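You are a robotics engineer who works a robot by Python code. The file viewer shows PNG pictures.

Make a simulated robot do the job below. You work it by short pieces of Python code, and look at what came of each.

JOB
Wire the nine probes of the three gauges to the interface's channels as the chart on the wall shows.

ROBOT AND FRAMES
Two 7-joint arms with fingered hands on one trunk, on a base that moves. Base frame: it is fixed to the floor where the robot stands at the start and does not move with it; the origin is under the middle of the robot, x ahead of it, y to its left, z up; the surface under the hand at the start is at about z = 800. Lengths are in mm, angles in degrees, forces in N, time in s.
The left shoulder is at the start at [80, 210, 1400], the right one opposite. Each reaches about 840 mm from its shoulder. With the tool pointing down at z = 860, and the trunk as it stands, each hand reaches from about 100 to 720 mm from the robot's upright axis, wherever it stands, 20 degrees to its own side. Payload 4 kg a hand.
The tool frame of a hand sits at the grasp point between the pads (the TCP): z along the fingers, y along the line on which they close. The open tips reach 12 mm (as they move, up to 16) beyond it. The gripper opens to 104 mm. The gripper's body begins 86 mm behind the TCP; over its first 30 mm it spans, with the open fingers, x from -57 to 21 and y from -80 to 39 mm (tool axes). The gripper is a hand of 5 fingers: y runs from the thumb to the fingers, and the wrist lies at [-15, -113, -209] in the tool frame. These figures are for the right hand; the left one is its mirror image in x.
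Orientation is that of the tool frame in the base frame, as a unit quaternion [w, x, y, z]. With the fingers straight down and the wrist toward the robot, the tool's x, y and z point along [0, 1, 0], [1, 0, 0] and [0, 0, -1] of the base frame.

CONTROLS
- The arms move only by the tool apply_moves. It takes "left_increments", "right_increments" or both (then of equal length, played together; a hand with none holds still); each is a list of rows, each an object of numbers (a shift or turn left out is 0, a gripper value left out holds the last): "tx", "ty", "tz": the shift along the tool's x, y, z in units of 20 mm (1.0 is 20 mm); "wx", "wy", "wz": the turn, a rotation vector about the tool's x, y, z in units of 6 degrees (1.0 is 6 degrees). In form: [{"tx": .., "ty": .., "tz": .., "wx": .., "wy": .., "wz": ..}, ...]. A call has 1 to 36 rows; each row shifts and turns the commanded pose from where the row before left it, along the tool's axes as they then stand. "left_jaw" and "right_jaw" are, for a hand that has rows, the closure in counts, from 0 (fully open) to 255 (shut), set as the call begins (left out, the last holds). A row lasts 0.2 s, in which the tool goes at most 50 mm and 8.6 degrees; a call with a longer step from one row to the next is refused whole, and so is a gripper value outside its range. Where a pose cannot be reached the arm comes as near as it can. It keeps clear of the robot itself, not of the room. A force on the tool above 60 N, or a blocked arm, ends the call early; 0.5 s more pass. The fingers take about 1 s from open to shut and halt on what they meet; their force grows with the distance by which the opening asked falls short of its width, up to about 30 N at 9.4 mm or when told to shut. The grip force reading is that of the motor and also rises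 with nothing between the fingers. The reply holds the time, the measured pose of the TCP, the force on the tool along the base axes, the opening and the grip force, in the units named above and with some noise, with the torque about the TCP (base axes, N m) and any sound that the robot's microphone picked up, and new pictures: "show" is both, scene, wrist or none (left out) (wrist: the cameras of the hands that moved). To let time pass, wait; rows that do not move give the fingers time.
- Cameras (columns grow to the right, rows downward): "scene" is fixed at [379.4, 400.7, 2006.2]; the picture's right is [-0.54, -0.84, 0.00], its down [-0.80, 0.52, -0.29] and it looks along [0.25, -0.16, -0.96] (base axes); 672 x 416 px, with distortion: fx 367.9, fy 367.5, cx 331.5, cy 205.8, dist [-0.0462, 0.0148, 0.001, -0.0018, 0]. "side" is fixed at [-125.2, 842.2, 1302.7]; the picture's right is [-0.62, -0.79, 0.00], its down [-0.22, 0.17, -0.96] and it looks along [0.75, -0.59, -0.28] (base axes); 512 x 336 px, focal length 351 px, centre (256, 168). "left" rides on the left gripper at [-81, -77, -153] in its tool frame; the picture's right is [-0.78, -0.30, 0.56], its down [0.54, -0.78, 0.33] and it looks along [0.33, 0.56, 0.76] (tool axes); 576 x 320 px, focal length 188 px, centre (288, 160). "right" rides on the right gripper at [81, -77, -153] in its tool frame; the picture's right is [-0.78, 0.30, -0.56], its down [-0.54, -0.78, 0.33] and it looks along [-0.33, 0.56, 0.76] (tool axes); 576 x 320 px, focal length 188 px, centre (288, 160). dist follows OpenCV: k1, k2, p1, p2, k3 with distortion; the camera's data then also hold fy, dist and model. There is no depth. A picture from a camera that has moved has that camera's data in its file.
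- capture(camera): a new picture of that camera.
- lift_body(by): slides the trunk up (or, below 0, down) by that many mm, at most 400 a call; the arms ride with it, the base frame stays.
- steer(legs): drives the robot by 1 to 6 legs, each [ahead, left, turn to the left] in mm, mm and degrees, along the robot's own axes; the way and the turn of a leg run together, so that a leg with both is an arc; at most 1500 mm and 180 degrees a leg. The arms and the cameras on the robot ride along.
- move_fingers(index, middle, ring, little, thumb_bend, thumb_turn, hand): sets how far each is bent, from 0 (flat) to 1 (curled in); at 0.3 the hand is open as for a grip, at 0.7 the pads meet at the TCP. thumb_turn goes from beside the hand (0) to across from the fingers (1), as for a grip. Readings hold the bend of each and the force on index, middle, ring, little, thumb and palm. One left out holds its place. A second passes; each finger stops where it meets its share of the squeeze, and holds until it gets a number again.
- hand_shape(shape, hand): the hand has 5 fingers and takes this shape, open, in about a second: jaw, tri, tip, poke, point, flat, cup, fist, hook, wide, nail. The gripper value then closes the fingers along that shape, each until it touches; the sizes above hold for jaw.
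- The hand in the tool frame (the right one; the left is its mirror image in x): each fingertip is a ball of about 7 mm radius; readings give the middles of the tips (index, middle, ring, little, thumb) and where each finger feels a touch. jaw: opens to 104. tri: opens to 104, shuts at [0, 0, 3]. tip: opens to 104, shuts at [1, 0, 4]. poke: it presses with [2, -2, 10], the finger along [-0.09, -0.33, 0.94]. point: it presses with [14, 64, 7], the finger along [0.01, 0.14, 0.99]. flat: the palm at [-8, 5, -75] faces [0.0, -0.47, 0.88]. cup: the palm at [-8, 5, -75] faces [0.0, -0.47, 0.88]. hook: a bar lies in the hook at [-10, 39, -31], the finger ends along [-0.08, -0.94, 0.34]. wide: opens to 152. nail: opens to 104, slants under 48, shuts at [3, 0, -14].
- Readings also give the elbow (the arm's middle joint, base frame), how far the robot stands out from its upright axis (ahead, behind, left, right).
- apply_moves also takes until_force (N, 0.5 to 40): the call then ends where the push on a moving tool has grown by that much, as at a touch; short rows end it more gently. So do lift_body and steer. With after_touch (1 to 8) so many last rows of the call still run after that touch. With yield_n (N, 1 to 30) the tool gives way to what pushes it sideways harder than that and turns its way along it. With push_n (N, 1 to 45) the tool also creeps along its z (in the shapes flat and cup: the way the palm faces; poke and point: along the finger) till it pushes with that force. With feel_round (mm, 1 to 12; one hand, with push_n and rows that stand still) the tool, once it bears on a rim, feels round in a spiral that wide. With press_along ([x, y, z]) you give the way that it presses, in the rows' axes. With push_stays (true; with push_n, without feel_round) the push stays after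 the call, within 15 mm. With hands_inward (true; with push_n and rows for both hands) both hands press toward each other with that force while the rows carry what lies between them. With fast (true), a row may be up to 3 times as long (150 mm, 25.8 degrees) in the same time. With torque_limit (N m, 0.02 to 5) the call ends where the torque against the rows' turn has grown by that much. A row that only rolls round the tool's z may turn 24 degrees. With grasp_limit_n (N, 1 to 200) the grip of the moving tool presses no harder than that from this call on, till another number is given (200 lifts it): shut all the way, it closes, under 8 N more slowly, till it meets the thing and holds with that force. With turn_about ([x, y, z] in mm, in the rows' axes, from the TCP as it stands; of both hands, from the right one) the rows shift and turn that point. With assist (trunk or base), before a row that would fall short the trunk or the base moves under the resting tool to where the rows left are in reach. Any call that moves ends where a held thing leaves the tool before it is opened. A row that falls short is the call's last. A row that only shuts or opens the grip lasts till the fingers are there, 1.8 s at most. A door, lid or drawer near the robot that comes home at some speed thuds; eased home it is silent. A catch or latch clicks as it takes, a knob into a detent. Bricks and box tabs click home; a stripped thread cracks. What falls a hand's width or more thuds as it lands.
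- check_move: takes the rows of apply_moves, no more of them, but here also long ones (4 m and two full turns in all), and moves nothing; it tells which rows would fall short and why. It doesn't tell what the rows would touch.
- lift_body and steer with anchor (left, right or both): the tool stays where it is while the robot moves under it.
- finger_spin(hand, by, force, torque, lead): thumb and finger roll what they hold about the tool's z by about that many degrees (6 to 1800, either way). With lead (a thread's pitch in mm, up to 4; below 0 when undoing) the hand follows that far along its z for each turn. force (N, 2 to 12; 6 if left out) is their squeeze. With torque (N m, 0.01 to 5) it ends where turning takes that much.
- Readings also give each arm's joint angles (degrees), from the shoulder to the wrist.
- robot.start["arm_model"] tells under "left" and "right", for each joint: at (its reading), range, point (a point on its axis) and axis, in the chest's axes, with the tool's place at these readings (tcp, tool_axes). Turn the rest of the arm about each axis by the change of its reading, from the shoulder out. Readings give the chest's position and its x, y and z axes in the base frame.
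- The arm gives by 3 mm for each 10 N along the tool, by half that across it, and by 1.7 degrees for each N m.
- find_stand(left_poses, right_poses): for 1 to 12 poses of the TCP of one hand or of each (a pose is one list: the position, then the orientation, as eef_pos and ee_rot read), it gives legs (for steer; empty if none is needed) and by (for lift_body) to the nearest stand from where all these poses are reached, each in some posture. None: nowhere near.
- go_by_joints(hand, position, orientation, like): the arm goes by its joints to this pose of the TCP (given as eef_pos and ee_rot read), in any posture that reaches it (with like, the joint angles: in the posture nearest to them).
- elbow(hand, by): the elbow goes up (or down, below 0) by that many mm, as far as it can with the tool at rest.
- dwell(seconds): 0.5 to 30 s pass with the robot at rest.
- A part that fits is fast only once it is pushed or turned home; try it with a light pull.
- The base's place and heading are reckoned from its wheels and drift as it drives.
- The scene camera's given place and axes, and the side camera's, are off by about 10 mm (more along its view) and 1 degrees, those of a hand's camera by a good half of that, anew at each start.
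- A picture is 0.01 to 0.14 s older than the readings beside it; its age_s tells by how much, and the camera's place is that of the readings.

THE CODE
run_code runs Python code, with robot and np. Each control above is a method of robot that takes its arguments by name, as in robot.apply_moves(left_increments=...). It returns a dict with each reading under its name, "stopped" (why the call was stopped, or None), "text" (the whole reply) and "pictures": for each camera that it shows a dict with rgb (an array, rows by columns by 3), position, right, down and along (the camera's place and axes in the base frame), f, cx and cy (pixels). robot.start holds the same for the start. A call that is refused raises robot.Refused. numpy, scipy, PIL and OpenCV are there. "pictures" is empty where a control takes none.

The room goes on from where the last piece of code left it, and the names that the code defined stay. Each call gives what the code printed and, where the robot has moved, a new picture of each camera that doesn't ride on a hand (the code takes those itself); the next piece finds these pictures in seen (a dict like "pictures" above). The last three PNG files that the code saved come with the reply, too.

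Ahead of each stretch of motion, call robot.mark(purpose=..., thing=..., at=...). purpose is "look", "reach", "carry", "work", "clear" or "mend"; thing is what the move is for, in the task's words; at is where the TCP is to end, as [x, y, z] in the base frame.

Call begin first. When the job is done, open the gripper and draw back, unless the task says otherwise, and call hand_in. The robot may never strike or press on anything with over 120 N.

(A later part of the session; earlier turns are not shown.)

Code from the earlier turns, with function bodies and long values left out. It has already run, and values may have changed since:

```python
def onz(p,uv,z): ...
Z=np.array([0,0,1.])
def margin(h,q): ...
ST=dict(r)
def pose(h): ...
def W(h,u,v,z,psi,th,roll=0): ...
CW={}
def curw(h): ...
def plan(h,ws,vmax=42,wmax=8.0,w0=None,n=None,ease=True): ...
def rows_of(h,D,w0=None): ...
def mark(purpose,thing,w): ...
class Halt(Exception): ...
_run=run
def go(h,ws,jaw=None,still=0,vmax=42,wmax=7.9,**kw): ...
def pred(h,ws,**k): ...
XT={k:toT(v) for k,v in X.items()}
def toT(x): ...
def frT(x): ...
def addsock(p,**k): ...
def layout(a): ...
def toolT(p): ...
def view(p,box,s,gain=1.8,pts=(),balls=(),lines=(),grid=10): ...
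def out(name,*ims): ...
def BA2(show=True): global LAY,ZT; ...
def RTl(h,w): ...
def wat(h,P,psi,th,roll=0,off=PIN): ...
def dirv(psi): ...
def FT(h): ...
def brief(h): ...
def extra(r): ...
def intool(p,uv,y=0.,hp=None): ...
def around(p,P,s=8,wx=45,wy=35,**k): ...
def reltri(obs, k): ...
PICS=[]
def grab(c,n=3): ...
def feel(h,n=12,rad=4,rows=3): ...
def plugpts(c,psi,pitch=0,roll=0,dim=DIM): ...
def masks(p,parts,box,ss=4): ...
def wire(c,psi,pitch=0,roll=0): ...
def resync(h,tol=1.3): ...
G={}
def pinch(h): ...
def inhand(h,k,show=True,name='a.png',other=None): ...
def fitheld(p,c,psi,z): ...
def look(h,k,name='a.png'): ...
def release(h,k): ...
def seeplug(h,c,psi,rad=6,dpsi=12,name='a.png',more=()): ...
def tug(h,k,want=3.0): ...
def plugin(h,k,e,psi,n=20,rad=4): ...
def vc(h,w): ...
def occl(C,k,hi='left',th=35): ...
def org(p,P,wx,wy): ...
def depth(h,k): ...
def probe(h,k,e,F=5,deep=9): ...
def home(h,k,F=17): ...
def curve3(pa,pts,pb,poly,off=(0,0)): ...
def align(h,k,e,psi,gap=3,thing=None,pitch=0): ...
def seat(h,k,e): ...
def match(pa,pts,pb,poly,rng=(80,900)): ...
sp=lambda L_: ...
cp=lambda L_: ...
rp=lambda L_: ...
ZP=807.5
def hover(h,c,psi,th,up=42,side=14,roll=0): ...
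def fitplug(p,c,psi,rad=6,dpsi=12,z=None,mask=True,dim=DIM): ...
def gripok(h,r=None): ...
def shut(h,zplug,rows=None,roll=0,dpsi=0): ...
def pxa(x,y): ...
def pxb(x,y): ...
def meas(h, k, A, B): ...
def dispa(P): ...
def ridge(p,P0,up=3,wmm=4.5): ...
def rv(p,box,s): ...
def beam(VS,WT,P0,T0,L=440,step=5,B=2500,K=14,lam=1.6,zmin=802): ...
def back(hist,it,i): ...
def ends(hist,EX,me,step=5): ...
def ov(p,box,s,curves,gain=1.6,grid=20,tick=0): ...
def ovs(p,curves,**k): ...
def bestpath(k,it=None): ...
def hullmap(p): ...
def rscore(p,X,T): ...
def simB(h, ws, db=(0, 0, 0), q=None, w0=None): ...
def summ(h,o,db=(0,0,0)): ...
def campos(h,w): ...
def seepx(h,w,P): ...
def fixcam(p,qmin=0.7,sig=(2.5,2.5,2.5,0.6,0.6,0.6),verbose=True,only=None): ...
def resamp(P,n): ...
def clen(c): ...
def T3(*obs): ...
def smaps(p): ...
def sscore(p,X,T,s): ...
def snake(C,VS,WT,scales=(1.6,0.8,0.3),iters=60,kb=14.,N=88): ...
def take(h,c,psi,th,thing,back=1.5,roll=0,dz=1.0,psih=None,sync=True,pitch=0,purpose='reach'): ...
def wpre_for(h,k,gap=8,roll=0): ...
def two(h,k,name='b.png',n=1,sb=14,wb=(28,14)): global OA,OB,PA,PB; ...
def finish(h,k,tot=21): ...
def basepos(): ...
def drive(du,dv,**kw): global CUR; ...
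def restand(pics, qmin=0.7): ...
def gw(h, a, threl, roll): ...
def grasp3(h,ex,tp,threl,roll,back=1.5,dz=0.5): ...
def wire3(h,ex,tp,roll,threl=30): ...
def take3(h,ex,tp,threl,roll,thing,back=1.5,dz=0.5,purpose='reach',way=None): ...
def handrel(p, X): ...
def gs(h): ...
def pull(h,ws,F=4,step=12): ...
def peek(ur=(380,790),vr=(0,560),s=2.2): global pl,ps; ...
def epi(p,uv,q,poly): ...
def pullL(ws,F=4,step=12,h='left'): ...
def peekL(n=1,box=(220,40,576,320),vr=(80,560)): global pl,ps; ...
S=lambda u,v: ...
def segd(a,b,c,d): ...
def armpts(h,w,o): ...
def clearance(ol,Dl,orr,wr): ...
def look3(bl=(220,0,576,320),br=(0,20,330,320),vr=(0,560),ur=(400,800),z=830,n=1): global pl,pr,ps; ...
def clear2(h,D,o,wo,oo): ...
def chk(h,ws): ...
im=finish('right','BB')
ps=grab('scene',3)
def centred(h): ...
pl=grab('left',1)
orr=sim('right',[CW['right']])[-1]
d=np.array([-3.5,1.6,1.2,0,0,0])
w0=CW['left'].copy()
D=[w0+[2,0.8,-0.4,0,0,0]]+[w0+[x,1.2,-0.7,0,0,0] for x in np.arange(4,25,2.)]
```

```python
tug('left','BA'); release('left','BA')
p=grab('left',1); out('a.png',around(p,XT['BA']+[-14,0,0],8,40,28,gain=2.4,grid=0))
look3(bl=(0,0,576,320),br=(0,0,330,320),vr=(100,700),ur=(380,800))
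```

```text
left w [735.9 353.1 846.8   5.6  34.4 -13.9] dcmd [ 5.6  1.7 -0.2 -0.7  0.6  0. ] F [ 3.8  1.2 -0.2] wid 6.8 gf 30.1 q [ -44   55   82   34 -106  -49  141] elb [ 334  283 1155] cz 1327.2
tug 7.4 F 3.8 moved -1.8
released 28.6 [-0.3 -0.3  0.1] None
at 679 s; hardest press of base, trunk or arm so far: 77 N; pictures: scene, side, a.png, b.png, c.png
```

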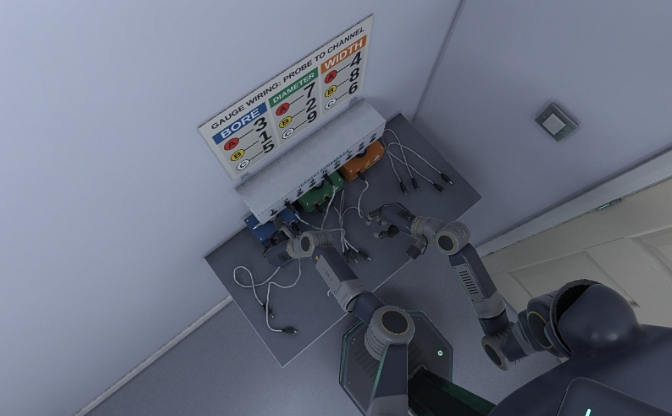

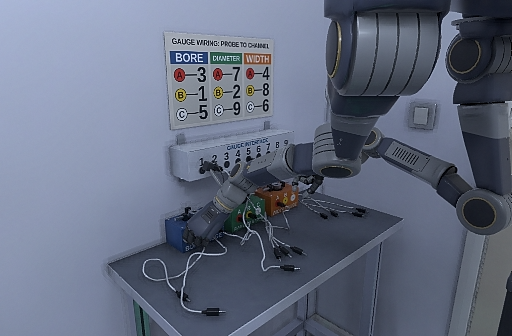

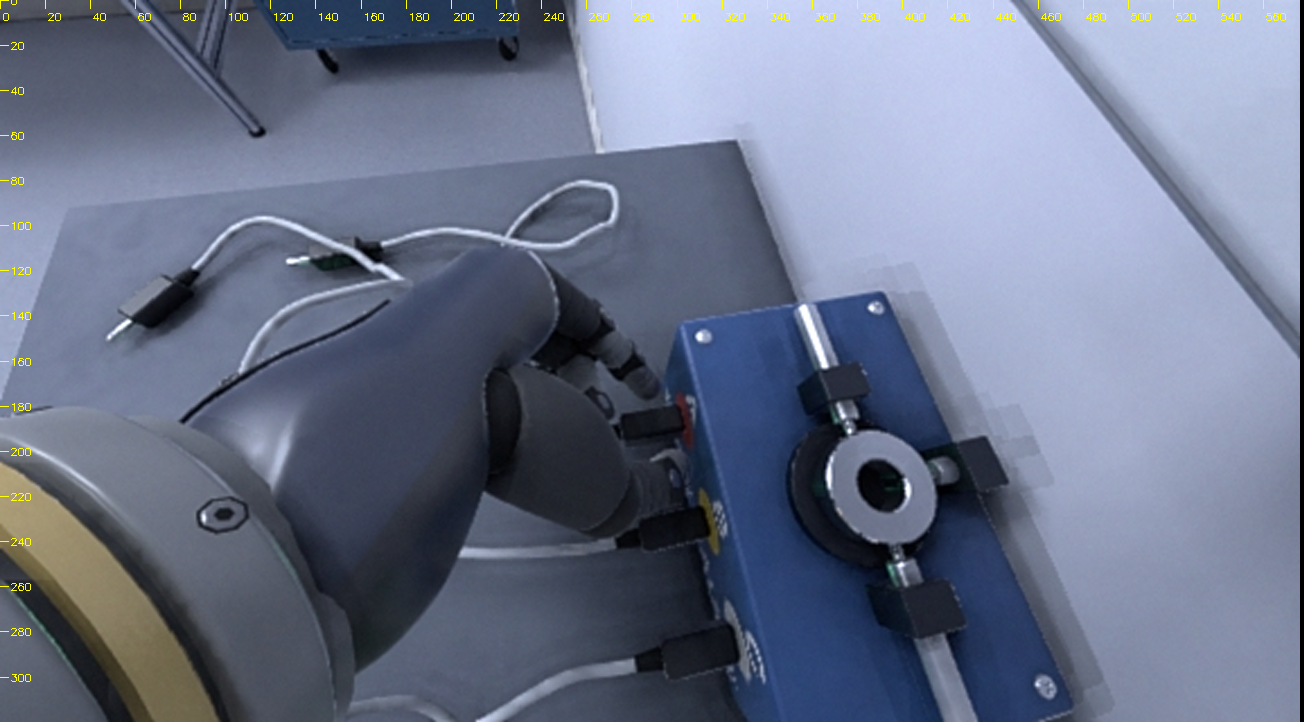

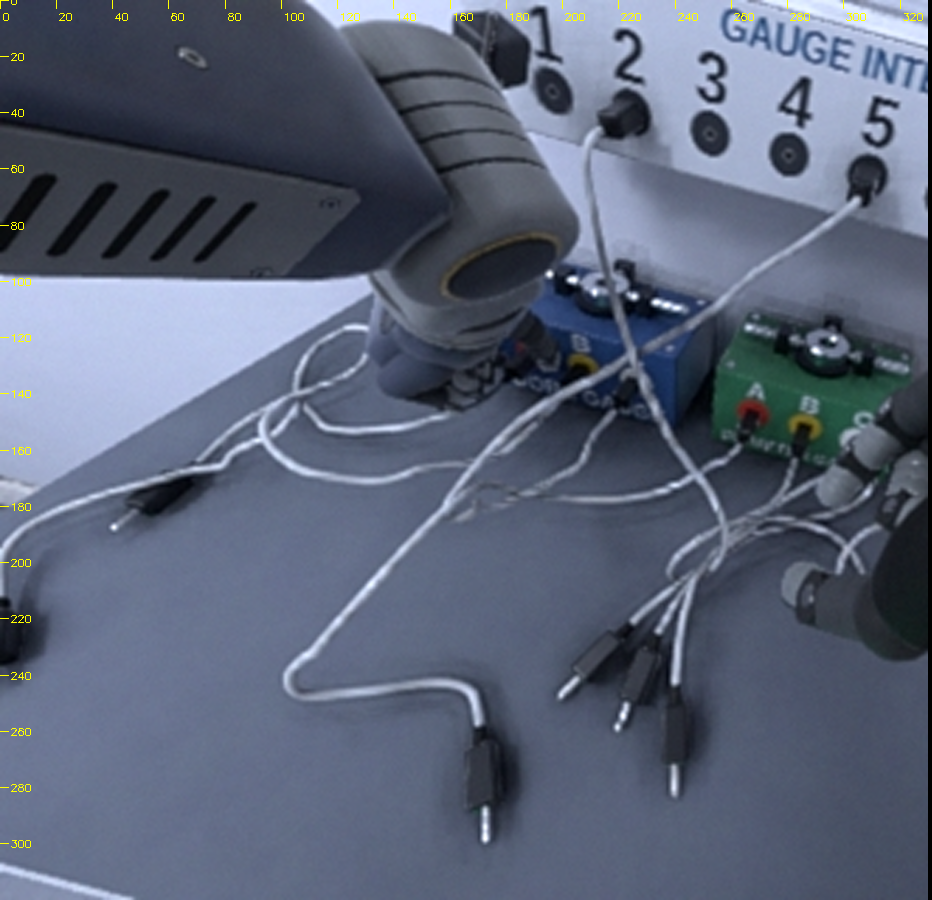

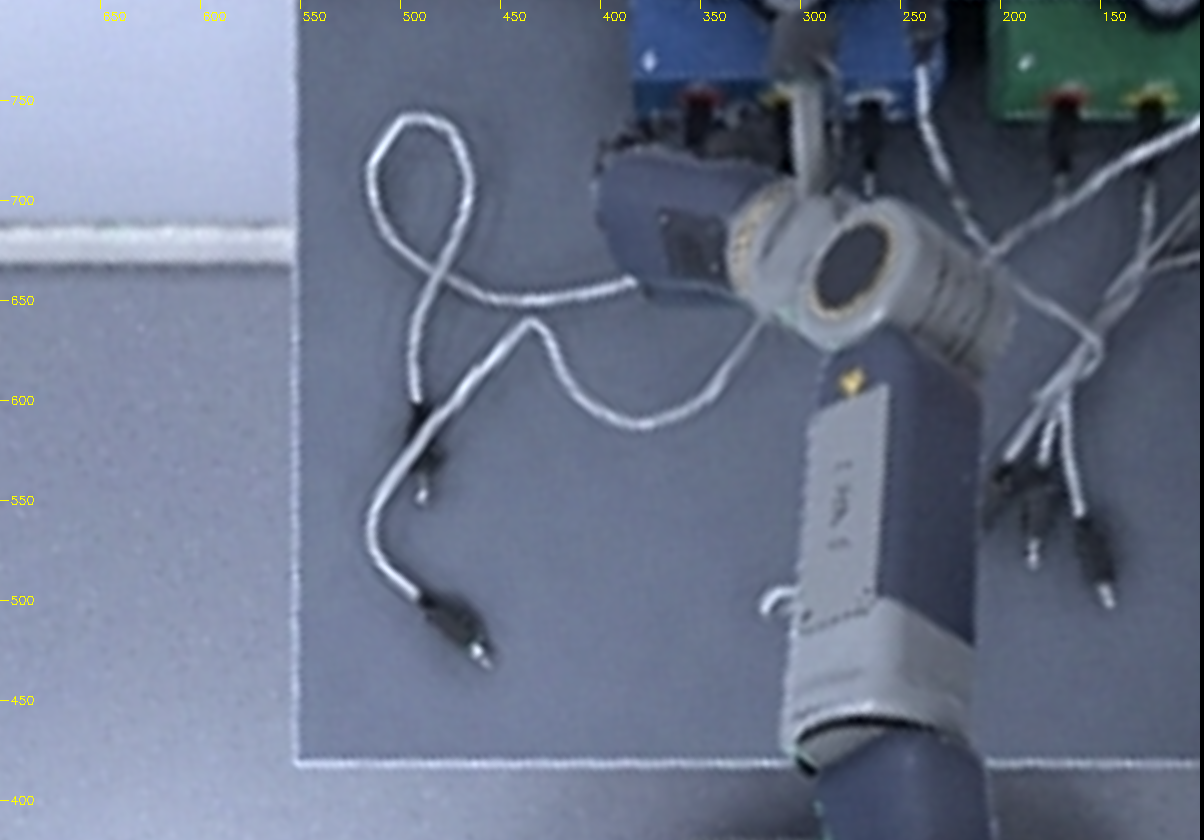

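```python
c1,psi1,i=fitplug(ps,np.array([487,473,ZP]),-135,8,15); print(c1,psi1,i); print(fitplug(pl,c1,psi1,8,15))
CW['left']=curw('left'); w0=CW['left']
wg,wh=hover('left',c1,psi1,30,up=44,side=12)
ws=[w0+[-14,2,22,0,0,0],W('left',670,385,925,-15,34,-10),W('left',570,450,925,-75,32,-3),wh]
o=pred('left',ws+[wg])
G0=dict(G['left']); G['left']=dict(th=30,dz=2,roll=0,dpsi=0,back=1.5)
w2=ws+[wg,wg+[5,-5,50,10,0,0],W('left',540,400,960,-70,30,-3),W('left',640,330,1030,-15,30,-5),wpre_for('left','I1',9,-5)]
o=pred('left',w2); print(clear2('left',plan('left',w2),o,CW['right'],orr))
chk('left',ws+[wg])
D=plan('left',w2)
for k in range(0,len(D),4): print(np.round(D[k]),np.round(o[k][0]),np.round(o[k][2]))
```

```text
[489.5 475.2 807.5] -129.7477984075631 {'score': 1.98, 'vis': 1.0}
(array([495.1, 471.3, 807.5]), -111.50586520535556, {'score': 0.79, 'vis': 1.0})
 pred left n 21 q [ -0.5  19.8  46.2  61.1  27.1 -96.4 -73.1] err 0.0 minmargin 9 elb [ 258.6  445.5 1042.1] elb vmin 235 elb zmin 1031 wrist [480.  641.2 986.3]
 pred left n 37 q [-45.   50.3  28.1  58.9 -62.  -90.2 116.2] err 0.0 minmargin 10 elb [ 319.1  298.8 1123.6] elb vmin 235 elb zmin 1029 wrist [ 589.9  207.2 1217. ]
(144, 36, (0, 1), (1, 3))
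21 every row is in reach
[721. 352. 865.   5.  34. -14.] [-49.  54.  83.  42. -99. -50. 135.] [ 315.  265. 1151.]
[655. 395. 925. -23.  34.  -9.] [-70.  47.  95.  86. -52. -42.  63.] [ 228.  245. 1127.]
[603. 431. 925. -54.  33.  -5.] [-75.  18.  93.  99.   1. -57.  24.] [ 176.  364. 1044.]
[554. 458. 923. -85.  32.  -2.] [-45.  10.  75.  96.  31. -78. -17.] [ 189.  414. 1032.]
[ 503.  478.  898. -117.   30.   -1.] [ -14.   18.   58.   83.   31. -102.  -54.] [ 244.  425. 1040.]
[ 496.  474.  855. -122.   30.    0.] [ -7.  15.  49.  75.  33. -97. -61.] [ 234.  438. 1036.]
[519. 433. 929. -90.  30.  -2.] [-25.  -4.  44. 103.  39. -73. -10.] [ 134.  462. 1031.]
[554. 385. 978. -59.  30.  -4.] [-34.  -3.  26. 114.  -1. -68.  51.] [ 136.  472. 1030.]
[ 609.  347. 1022.  -27.   30.   -5.] [-44.  19.  20. 102. -37. -88.  88.] [ 224.  400. 1039.]
[ 707.  305. 1034.   -0.   30.   -5.] [-45.  50.  28.  59. -62. -90. 116.] [ 319.  299. 1124.]
at 679 s; hardest press of base, trunk or arm so far: 77 N; pictures: scene, side
```

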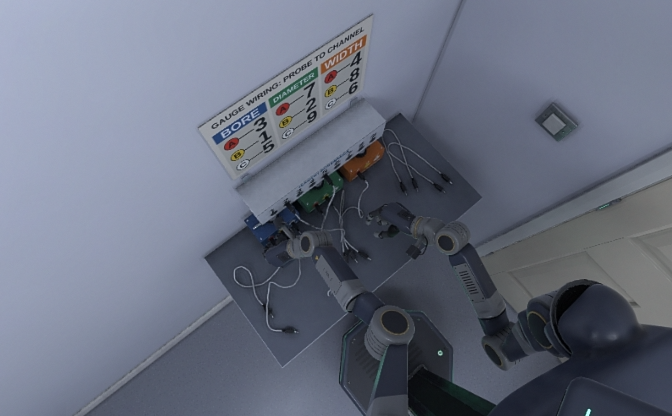

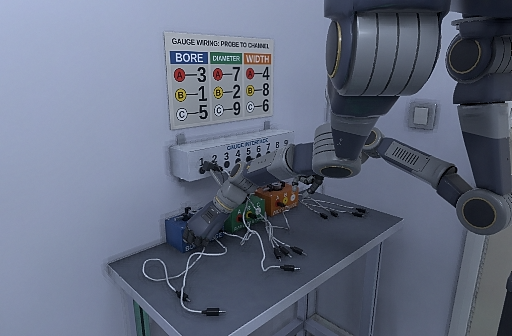

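```python
c1=np.array([488.5,474.5,ZP]); psi1=-131
wg,wh=hover('left',c1,psi1,30,up=46,side=18)
ws=[w0+[-14,2,22,0,0,0],W('left',670,385,925,-15,34,-10),W('left',570,445,930,-75,32,-3),wh]
mark('reach',"BORE B's free plug",wg)
r=go('left',ws)
c1,psi1,i=seeplug('left',c1,psi1,6,12)
p=PICS[-1]; out('b.png',around(p,c1,12,40,30,gain=2.6,grid=0))
```

```text
left w [ 479.3  490.   858.9 -131.4   30.4    0.3] dcmd [ 1.9  0.7  0.2 -0.4  0.4  0.3] F [-0.1 -0.3 -1.2] wid 28.7 gf 0.0 q [  -9   22   59   72   22 -108  -74] elb [ 268  431 1046] cz 1328.2
plug [489.  475.3 807.5] -140.7 {'score': 0.9, 'vis': 0.88}
at 684 s; hardest press of base, trunk or arm so far: 77 N; pictures: scene, side, a.png, b.png
```

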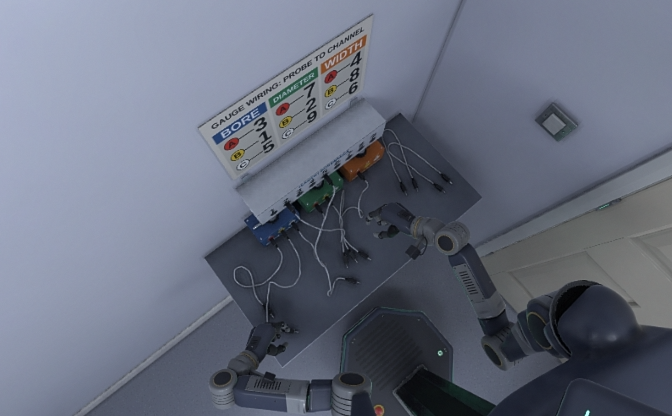

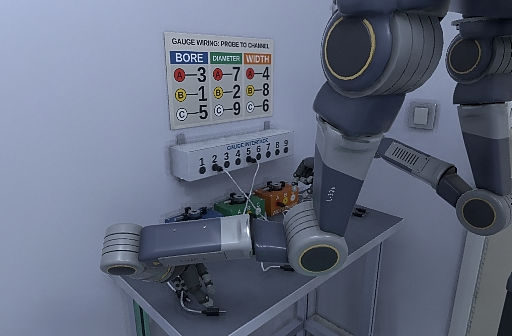

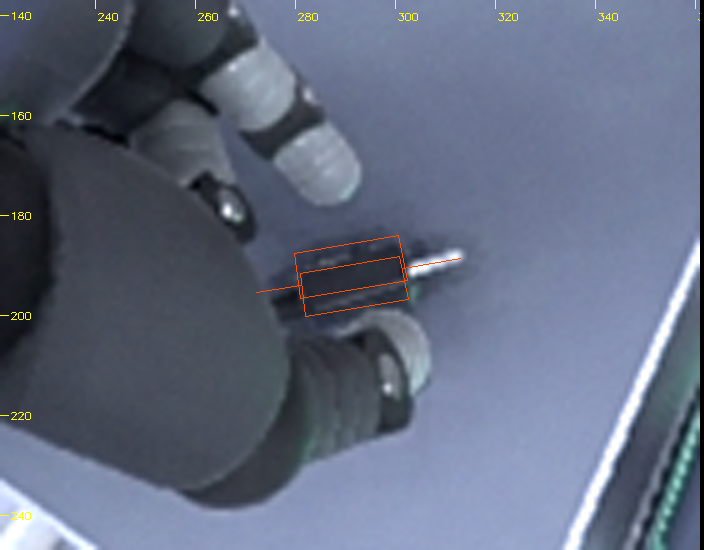

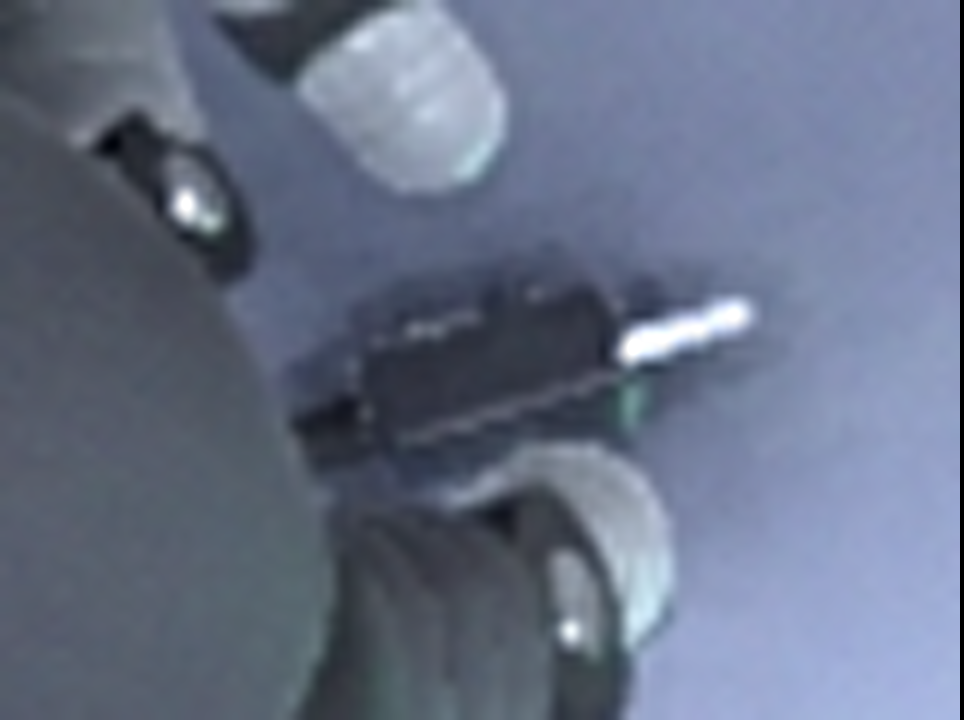

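```python
def manplug(p,P,s,wx,wy,rear,tip,z=ZP):
    o=org(p,P,wx,wy); A=onz(p,np.array(rear)/s+o,z); B=onz(p,np.array(tip)/s+o,z); d=(B-A)/np.linalg.norm(B-A)
    c=B-d*27.5; psi=float(np.degrees(np.arctan2(d[1],d[0]))); print('manual',c,round(psi,1),'len',round(np.linalg.norm(B-A),1)); return c,psi
c1m,psi1m=manplug(p,c1,12,40,30,(305,438),(752,313))
out('a.png',around(p,c1,12,40,30,gain=2.6,grid=0,lines=wire(c1m,psi1m)))
```

```text
manual [486.6 476.5 807.5] -134.1 len 48.1
at 684 s; hardest press of base, trunk or arm so far: 77 N; pictures: a.png
```

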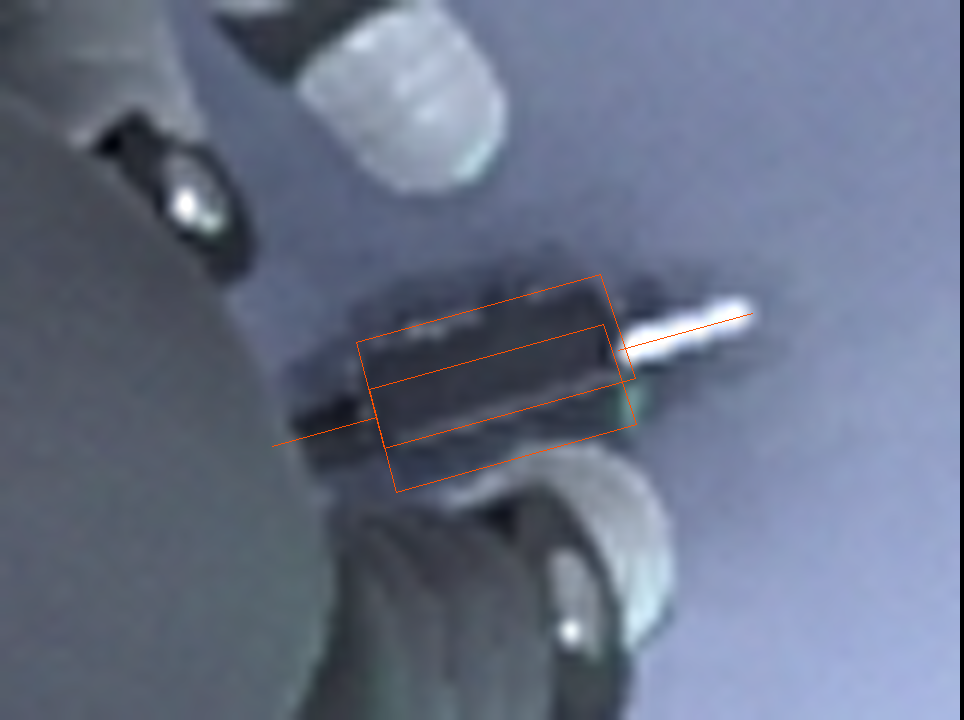

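```python
def take(h,c,psi,th,thing,back=1.5,roll=0,dz=1.5,psih=None,sync=True,pitch=0,purpose='reach'):
    if sync and margin(h,np.array(ST[h+'_joint angles'])).min()>3: resync(h,1.8)
    psih=psi if psih is None else psih
    psih+=360*np.round((CW[h][3]-psih)/360)
    ax=dirv(psi)*np.cos(np.radians(pitch))+Z*np.sin(np.radians(pitch))
    wg=wat(h,np.array([c[0],c[1],c[2]+dz])-ax*back,psih,th,roll); w0=CW[h]
    mark(purpose,thing,wg)
    a=wg+[0,0,16,0,0,0]; a[:2]+=0.06*(w0[:2]-wg[:2]); m=(w0+a)/2+np.concatenate([0.12*(a[:2]-w0[:2]),[0,0,0,0]])
    n=int(np.ceil(np.abs(a[3:]-w0[3:]).max()/15))
    pre=[m] if n<=1 else [w0+(a-w0)*s for s in np.linspace(0,1,2*n+1)[1:-1]]
    D=np.array(pre+[a,wg+[0,0,8,0,0,0],wg+[0,0,3,0,0,0],wg])
    r=_run(h,D,until_force=4); e=curw(h)-wg; touch=bool(r['stopped']) or FT(h)[2]>1.5
    if touch:
        print('touch at',e,FT(h))
        if e[2]>3.5: raise Halt('early touch')
    d=np.zeros(6)
    if np.linalg.norm(e[:2])>2.2: d[:2]=-e[:2]
    if FT(h)[2]>1.5: d[2]=1.0+0.3*FT(h)[2]
    elif not touch and e[2]>1.2: d[2]=-e[2]+0.5
    rows=[]
    if d.any(): rows=rows_of(h,[CW[h]+d]); CW[h]=CW[h]+d; print('trim',d)
    shut(h,c[2]-ax[2]*back,rows,roll,float((psi-psih+180)%360-180)); G[h]['th']-=pitch; G[h]['back']=back
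    resync(h,1.8)
    if not centred(h): raise Halt('off centre')
take('left',c1m,psi1m,30,"BORE B's free plug",dz=1.5)
wp=wpre_for('left','I1',9,-5); w0=CW['left']
ws=[w0+[4,-4,45,8,0,0],W('left',535,410,950,-75,30,-3),W('left',635,335,1028,-15,30,-5),wp]
o=pred('left',ws); print(clear2('left',plan('left',ws),o,CW['right'],orr))
mark('carry',"BORE B's plug to channel 1",wp)
r=go('left',ws,vmax=36); gs('left')
two('left','I1')
```

```text
> stopped in row 5 (left hand): the force on the tool changed by as much as was asked; the commanded pose now lies on the row's line, as far along as the tool got
left w [ 488.   480.7  813.2 -133.8   29.9   -0.1] dcmd [0. 0. 0. 0. 0. 0.] F [0.7 0.5 0.3] wid 26.3 gf 0.0 q [  -6   24   58   60   18 -100  -80] elb [ 278  431 1049] cz 1328.1
touch at [-0.9  1.8  1.   0.3 -0.1 -0.1] [0.7 0.5 0.3]
grip 11.1 [12.3, 0.0, 0.0, 0.0, 12.3, 0.0] [[-0.6, 8.1, 3.1], None, None, None, [-0.4, -4.7, 2.0]] [0.  0.2 0.5]
{'th': 29.8131510580078, 'dz': 3.2309737524141156, 'roll': 0, 'dpsi': 0.0} [487.7 478.4 810.7]
pinch middle [-0.5  1.7  2.5]
 pred left n 19 q [-48.5  52.5  36.1  58.5 -67.9 -87.5 114.7] err 0.0 minmargin 13 elb [ 312.5  283.3 1132.9] elb vmin 283 elb zmin 1028 wrist [ 590.5  207.3 1218.6]
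(139, 18, (0, 1), (1, 3))
left w [ 708.5  301.9 1034.8   -0.3   30.    -4.9] dcmd [ 1.  -3.3 -0.6 -0.3  0.2  0.1] F [-0.9  0.2 -0.9] wid 10.6 gf 13.8 q [-49  52  34  59 -67 -88 115] elb [ 312  286 1132] cz 1326.7
grip True [-0.9, 8.2, 3.3] [-0.7, -5.3, 3.4] 12.2 F [-0.9  0.2 -0.9]
model hole A [672. 124.] B [1317.  160.] touch [-0.9, 8.2, 3.3] [-0.7, -5.3, 3.4]
at 694 s; hardest press of base, trunk or arm so far: 77 N; pictures: scene, side, b.png
```

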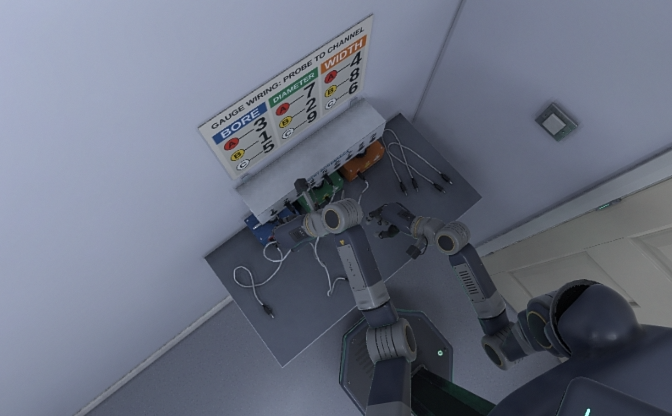

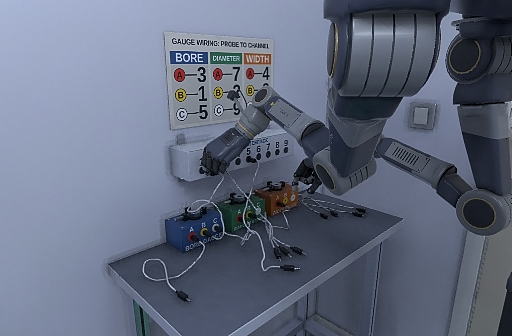

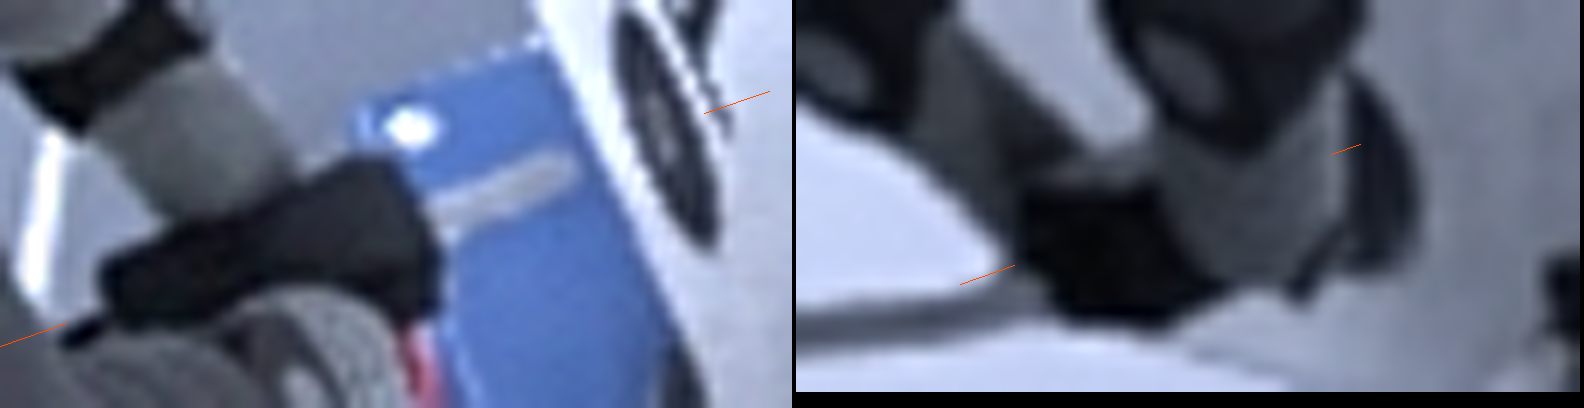

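```python
def boxlines(tip,psi,pit,rol=0):
    a=dirv(psi)*np.cos(np.radians(pit))+Z*np.sin(np.radians(pit)); y=np.cross(Z,a); y/=np.linalg.norm(y); up=np.cross(a,y)
    y,up=y*np.cos(np.radians(rol))+up*np.sin(np.radians(rol)),up*np.cos(np.radians(rol))-y*np.sin(np.radians(rol))
    c=tip-a*27.5; sq=[(1,1),(1,-1),(-1,-1),(-1,1),(1,1)]
    return [[c+a*s+6*(up*i+y*j) for i,j in sq] for s in(-13,13)]+[[c+a*s+6*(up*i+y*j) for s in(-13,13)] for i,j in sq[:4]]+[[c+a*13,c+a*27.5],[c-a*13,c-a*24]]
fixcam(PA,qmin=0.5); fixcam(PB)
t,R=pose('left'); f=ST['left_fingertips']; Pn=toT(t+R@(np.array(f[0])+np.array(f[4]))/2); print('pinch',Pn-XT['I1'])
ims=[]
for dzt in(0,4):
    z=XT['I1'][2]+dzt; tip=onz(PA,pxa(575,163),z); rear=onz(PA,pxa(60,340),XT['I1'][2]-dzt*0.7); d=tip-rear
    psi=np.degrees(np.arctan2(d[1],d[0])); pit=np.degrees(np.arctan2(d[2],np.hypot(*d[:2]))); print(dzt,tip-XT['I1'],psi,pit)
    ims.append(around(PB,XT['I1']+[-34,0,0],18,20,14,gain=3,grid=0,lines=boxlines(tip,psi,pit,-5)))
out('a.png',*ims); out('b.png',around(PB,XT['I1']+[-34,0,0],22,26,16,gain=3.5,grid=5))
```

```text
left 3 nz [ 0.3 -0.5 -0.7 -0.   0.1 -0.1] rms 0.06
right 8 nz [-0.5 -0.6  0.9  0.  -0.1  0.1] rms 0.08
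pinch [-36.4  -1.9   2.5]
0 [-8.2 -0.4  0. ] 0.7692042265933503 0.0
4 [-9.2 -1.9  4. ] -2.3739810667267736 8.581491229032846
at 694 s; hardest press of base, trunk or arm so far: 77 N; pictures: a.png, b.png
```

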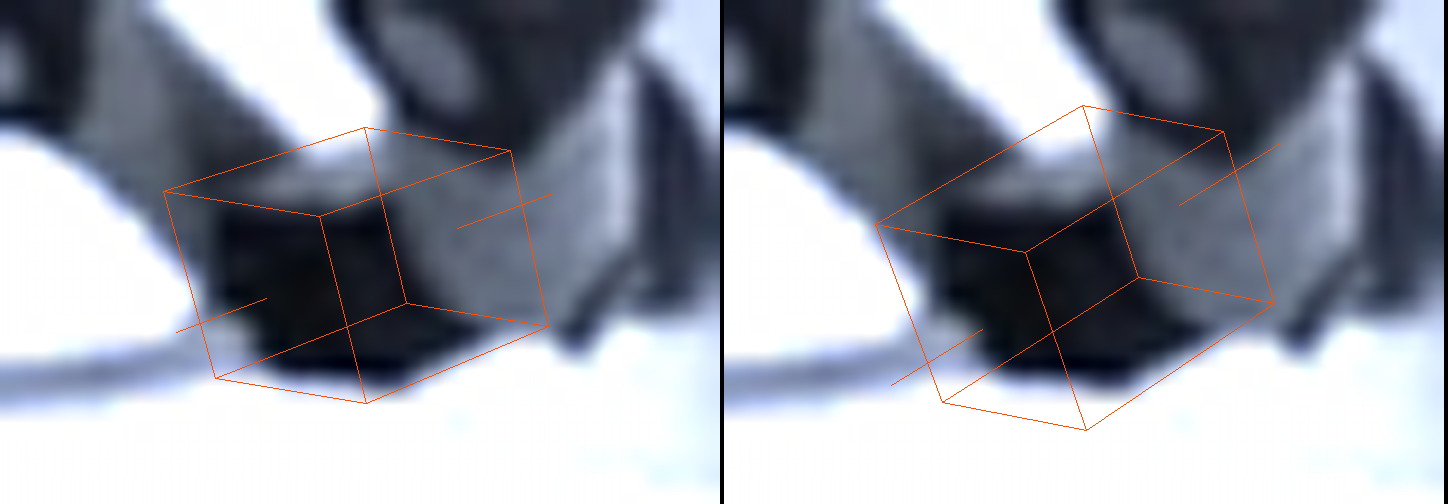

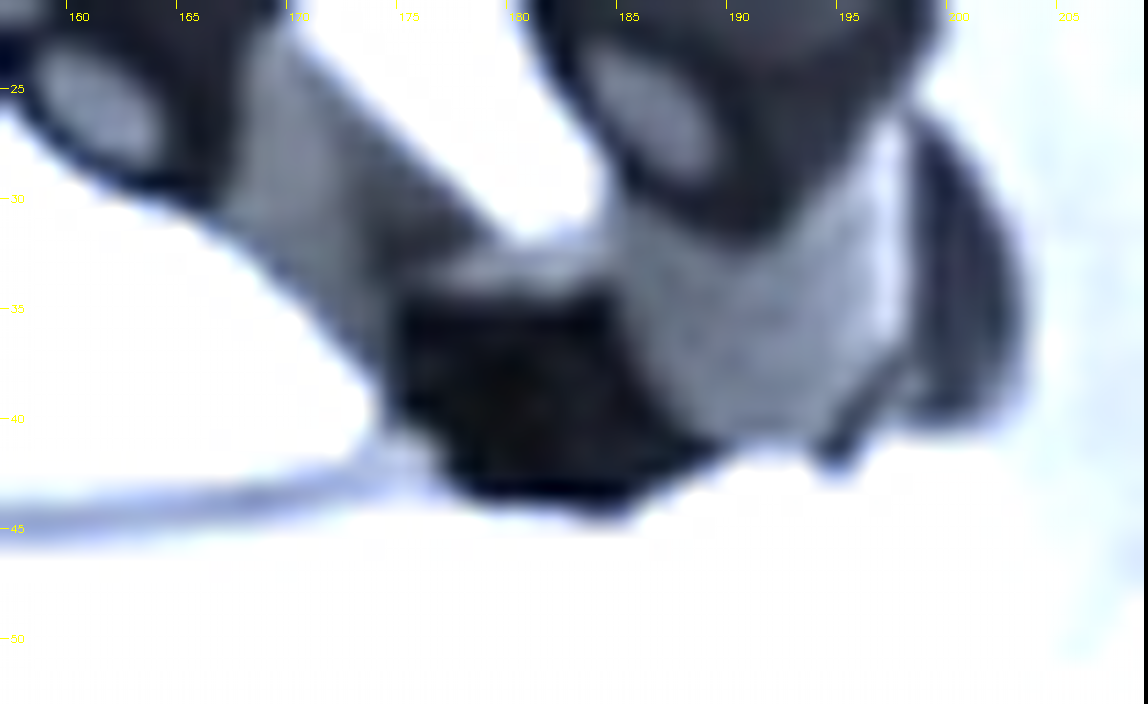

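```python
two('left','I1'); fixcam(PA,qmin=0.5); fixcam(PB)
print(PA['position'],toT(np.array(PA['position'])),campos('left',curw('left'))[0])
t,R=pose('left'); f=ST['left_fingertips']; tips=[toT(t+R@np.array(f[i])) for i in(0,4)]
tip=onz(PA,pxa(575,163),XT['I1'][2]+0.5); print(tip-XT['I1'])
out('a.png',around(PB,XT['I1']+[-34,0,0],18,22,16,gain=2.2,grid=0,lines=boxlines(tip,0.5,1,-5),balls=[(x,7) for x in tips]),around(PA,XT['I1']+[-30,0,0],11,34,24,gain=2.6,grid=0,lines=boxlines(tip,0.5,1,-5),balls=[(x,7) for x in tips]))
```

```text
model hole A [672. 124.] B [1317.  160.] touch [-0.9, 8.2, 3.3] [-0.7, -5.3, 3.4]
left 3 nz [ 0.3 -0.5 -0.7 -0.   0.1 -0.1] rms 0.07
right 8 nz [-0.5 -0.6  0.9  0.  -0.1  0. ] rms 0.08
[ 662.4  311.7 1214.2] [ 700.2  240.4 1214.2] [ 701.9  240.1 1213.8]
[-8.3 -0.6  0.5]
at 694 s; hardest press of base, trunk or arm so far: 77 N; pictures: b.png, a.png
```

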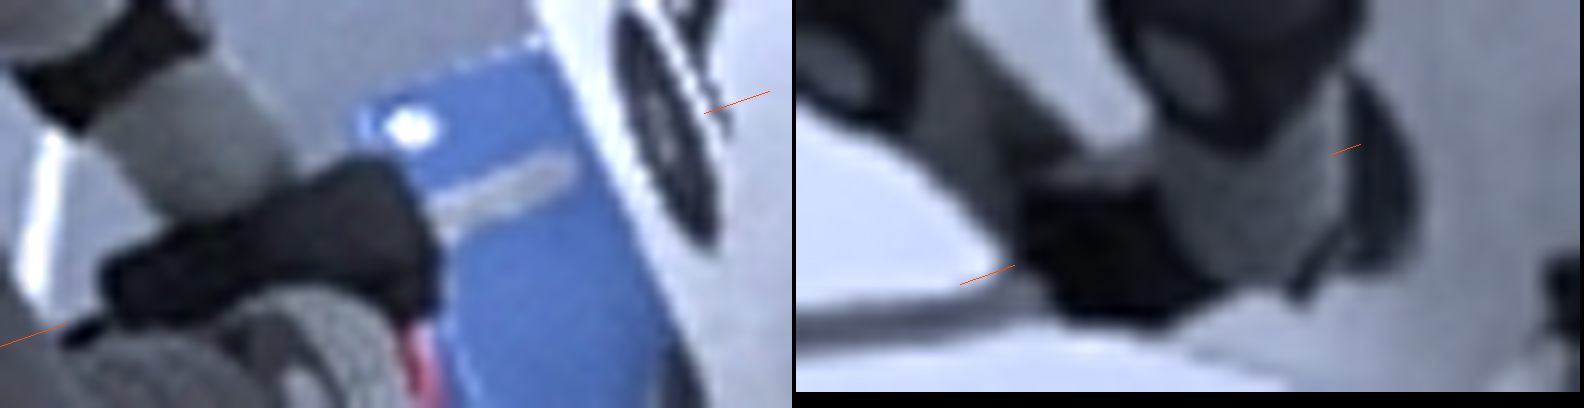

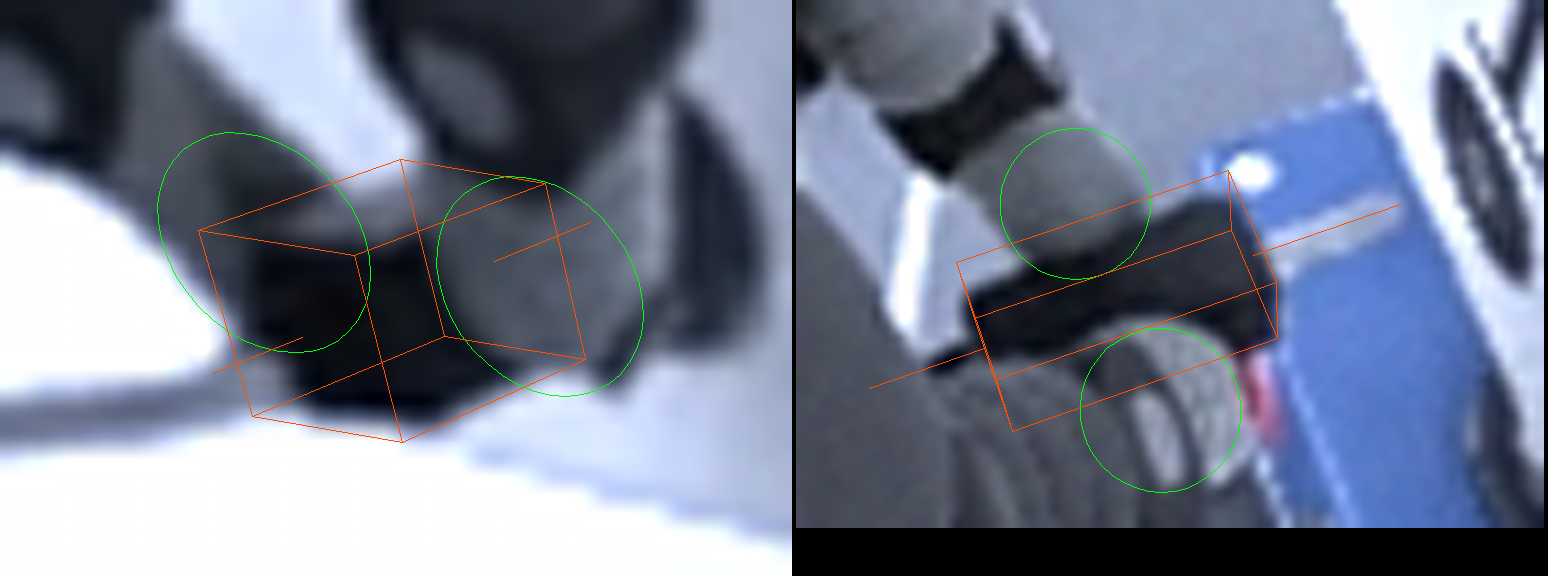

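```python
e=np.array([-8.6,-1.1,1.7])
align('left','I1',e,3.5,gap=3,pitch=2)
dep,r=probe('left','I1',np.array([-3,0,0]),F=5)
two('left','I1')
```

```text
left w [ 713.3  306.9 1034.5   -3.6   27.8   -4.7] dcmd [ 0.2 -1.3 -0.2 -0.1  0.   0.3] F [-0.1 -0.4  0. ] wid 11.3 gf 13.5 q [-47  52  34  60 -65 -87 110] elb [ 315  292 1132] cz 1326.7
   > stopped in row 7 (left hand): the force on the tool changed by as much as was asked; the commanded pose now lies on the row's line, as far along as the tool got
left w [ 721.   307.  1034.5   -3.5   27.9   -4.7] dcmd [0. 0. 0. 0. 0. 0.] F [-1.1  0.8  0.3] wid 10.4 gf 19.7 q [-46  53  34  57 -65 -87 110] elb [ 323  292 1134] cz 1326.7
probe: tip depth 5.2 stopped 17.9
model hole A [665. 101.] B [1319.  161.] touch [-0.7, 8.1, 2.7] [0.0, -4.5, 3.3]
at 697 s; hardest press of base, trunk or arm so far: 77 N; pictures: scene, side, b.png
```

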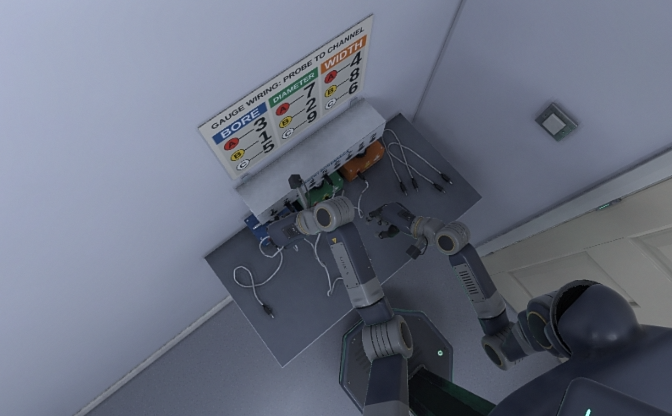

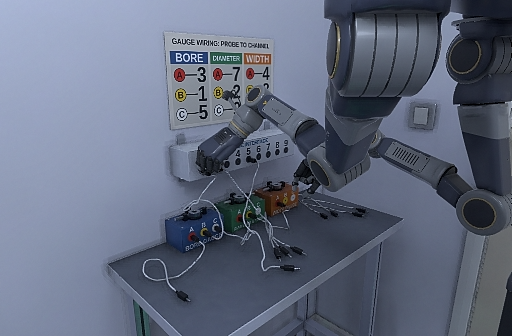

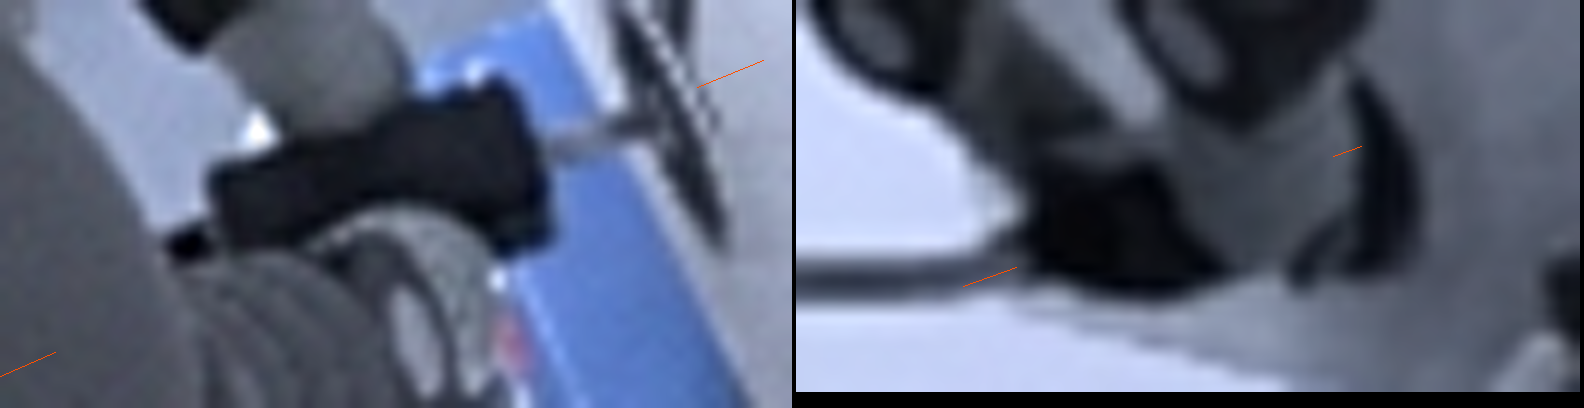

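```python
def home2(h,k,d=(0,0,0,0,0),tot=24,L=24):
    w0=CW[h].copy(); d=np.array([0,*d]); xs=np.arange(1.5,L,2.)
    D=np.array([w0+d*min(1,(i+1)/3)+[x,0,0,0,0,0] for i,x in enumerate(xs)])
    r=_run(h,D,until_force=float(np.clip(tot+FT(h)[0],8,24)),check=False)
    print('home: pinch at',round(depth(h,k),1),'F',FT(h),r.get(h+'_touch')); return 'snap' in r['text']
def finish2(h,k,d=(0,0,0,0,0),tot=24,L=20):
    if not home2(h,k,d,tot,L): two(h,k); raise Halt('no snap')
    tug(h,k); p=grab(h,1); release(h,k); return around(p,XT[k]+[-14,0,0],8,34,24,gain=2.4,grid=0)
im=finish2('left','I1',(-1.6,-1.2,3.5,2,0),L=22); out('a.png',im)
```

```text
left w [ 732.1  305.6 1035.4    0.1   29.5   -4.8] dcmd [-10.4   0.3   2.1   0.1  -0.5  -0.1] F [-18.9  -1.3   3.7] wid 9.4 gf 30.1 q [-43  57  33  50 -67 -86 117] elb [ 337  287 1152] cz 1327.6
home: pinch at -16.9 F [-18.9  -1.3   3.7] [[-0.4, 9.2, 2.5], None, None, None, [7.4, -4.0, 1.3]]
model hole A [679. 120.] B [1320.  157.] touch [-0.4, 9.2, 2.5] [7.4, -4.0, 1.3]
Traceback (most recent call last):
  File "code238", line 9, in <module>
    im=finish2('left','I1',(-1.6,-1.2,3.5,2,0),L=22); out('a.png',im)
  File "code238", line 7, in finish2
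    if not home2(h,k,d,tot,L): two(h,k); raise Halt('no snap')
                                         ^^^^^^^^^^^^^^^^^^^^^
Halt: no snap
at 700 s; hardest press of base, trunk or arm so far: 77 N; pictures: scene, side, b.png
```

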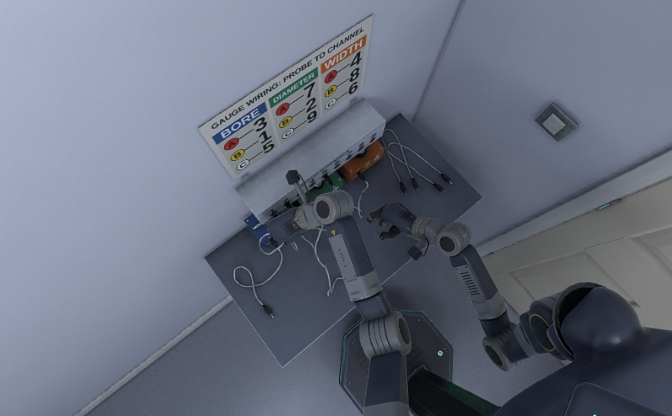

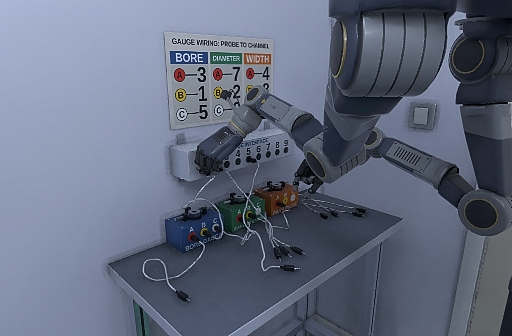

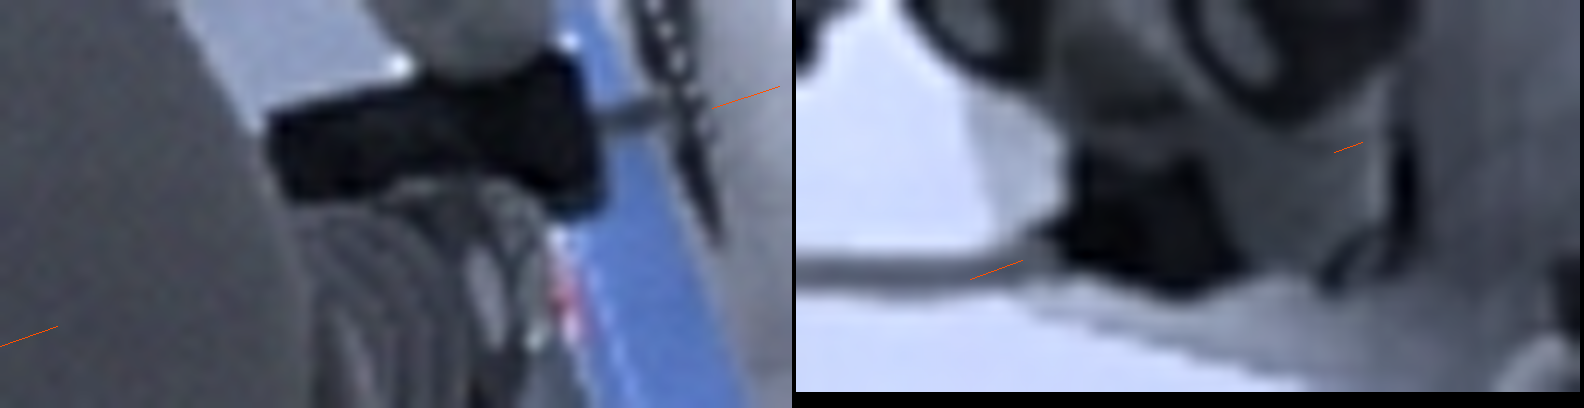

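```python
w0=CW['left'].copy()
D=[w0+[0,-1.5,-0.5,1,0,0],w0+[1,-3,-1,2,0,0],w0+[3,-3.5,-1,3,0,0],w0+[5,-3.5,-1,3,0,0],w0+[7,-3.5,-1,3,0,0]]
r=_run('left',np.array(D),until_force=9,check=False); gs('left'); print(depth('left','I1'),ST['left_wrist_torque'],'snap' in r['text'])
two('left','I1')
```

```text
left w [ 738.6  304.3 1036.4    3.9   29.5   -4.8] dcmd [-10.9   2.5   4.1   0.9  -0.4  -0.1] F [-21.9   3.1   5.3] wid 9.5 gf 30.2 q [-42  60  33  43 -69 -87 123] elb [ 355  287 1162] cz 1327.9
grip True [-0.4, 8.5, 3.0] [10.2, -1.7, -0.4] 29.5 F [-21.9   3.1   5.3]
-12.959101940369578 [-0.02, 0.08, 0.26] False
model hole A [682. 135.] B [1315.  165.] touch [-0.4, 8.5, 3.0] [10.2, -1.7, -0.4]
at 701 s; hardest press of base, trunk or arm so far: 77 N; pictures: scene, side, b.png
```

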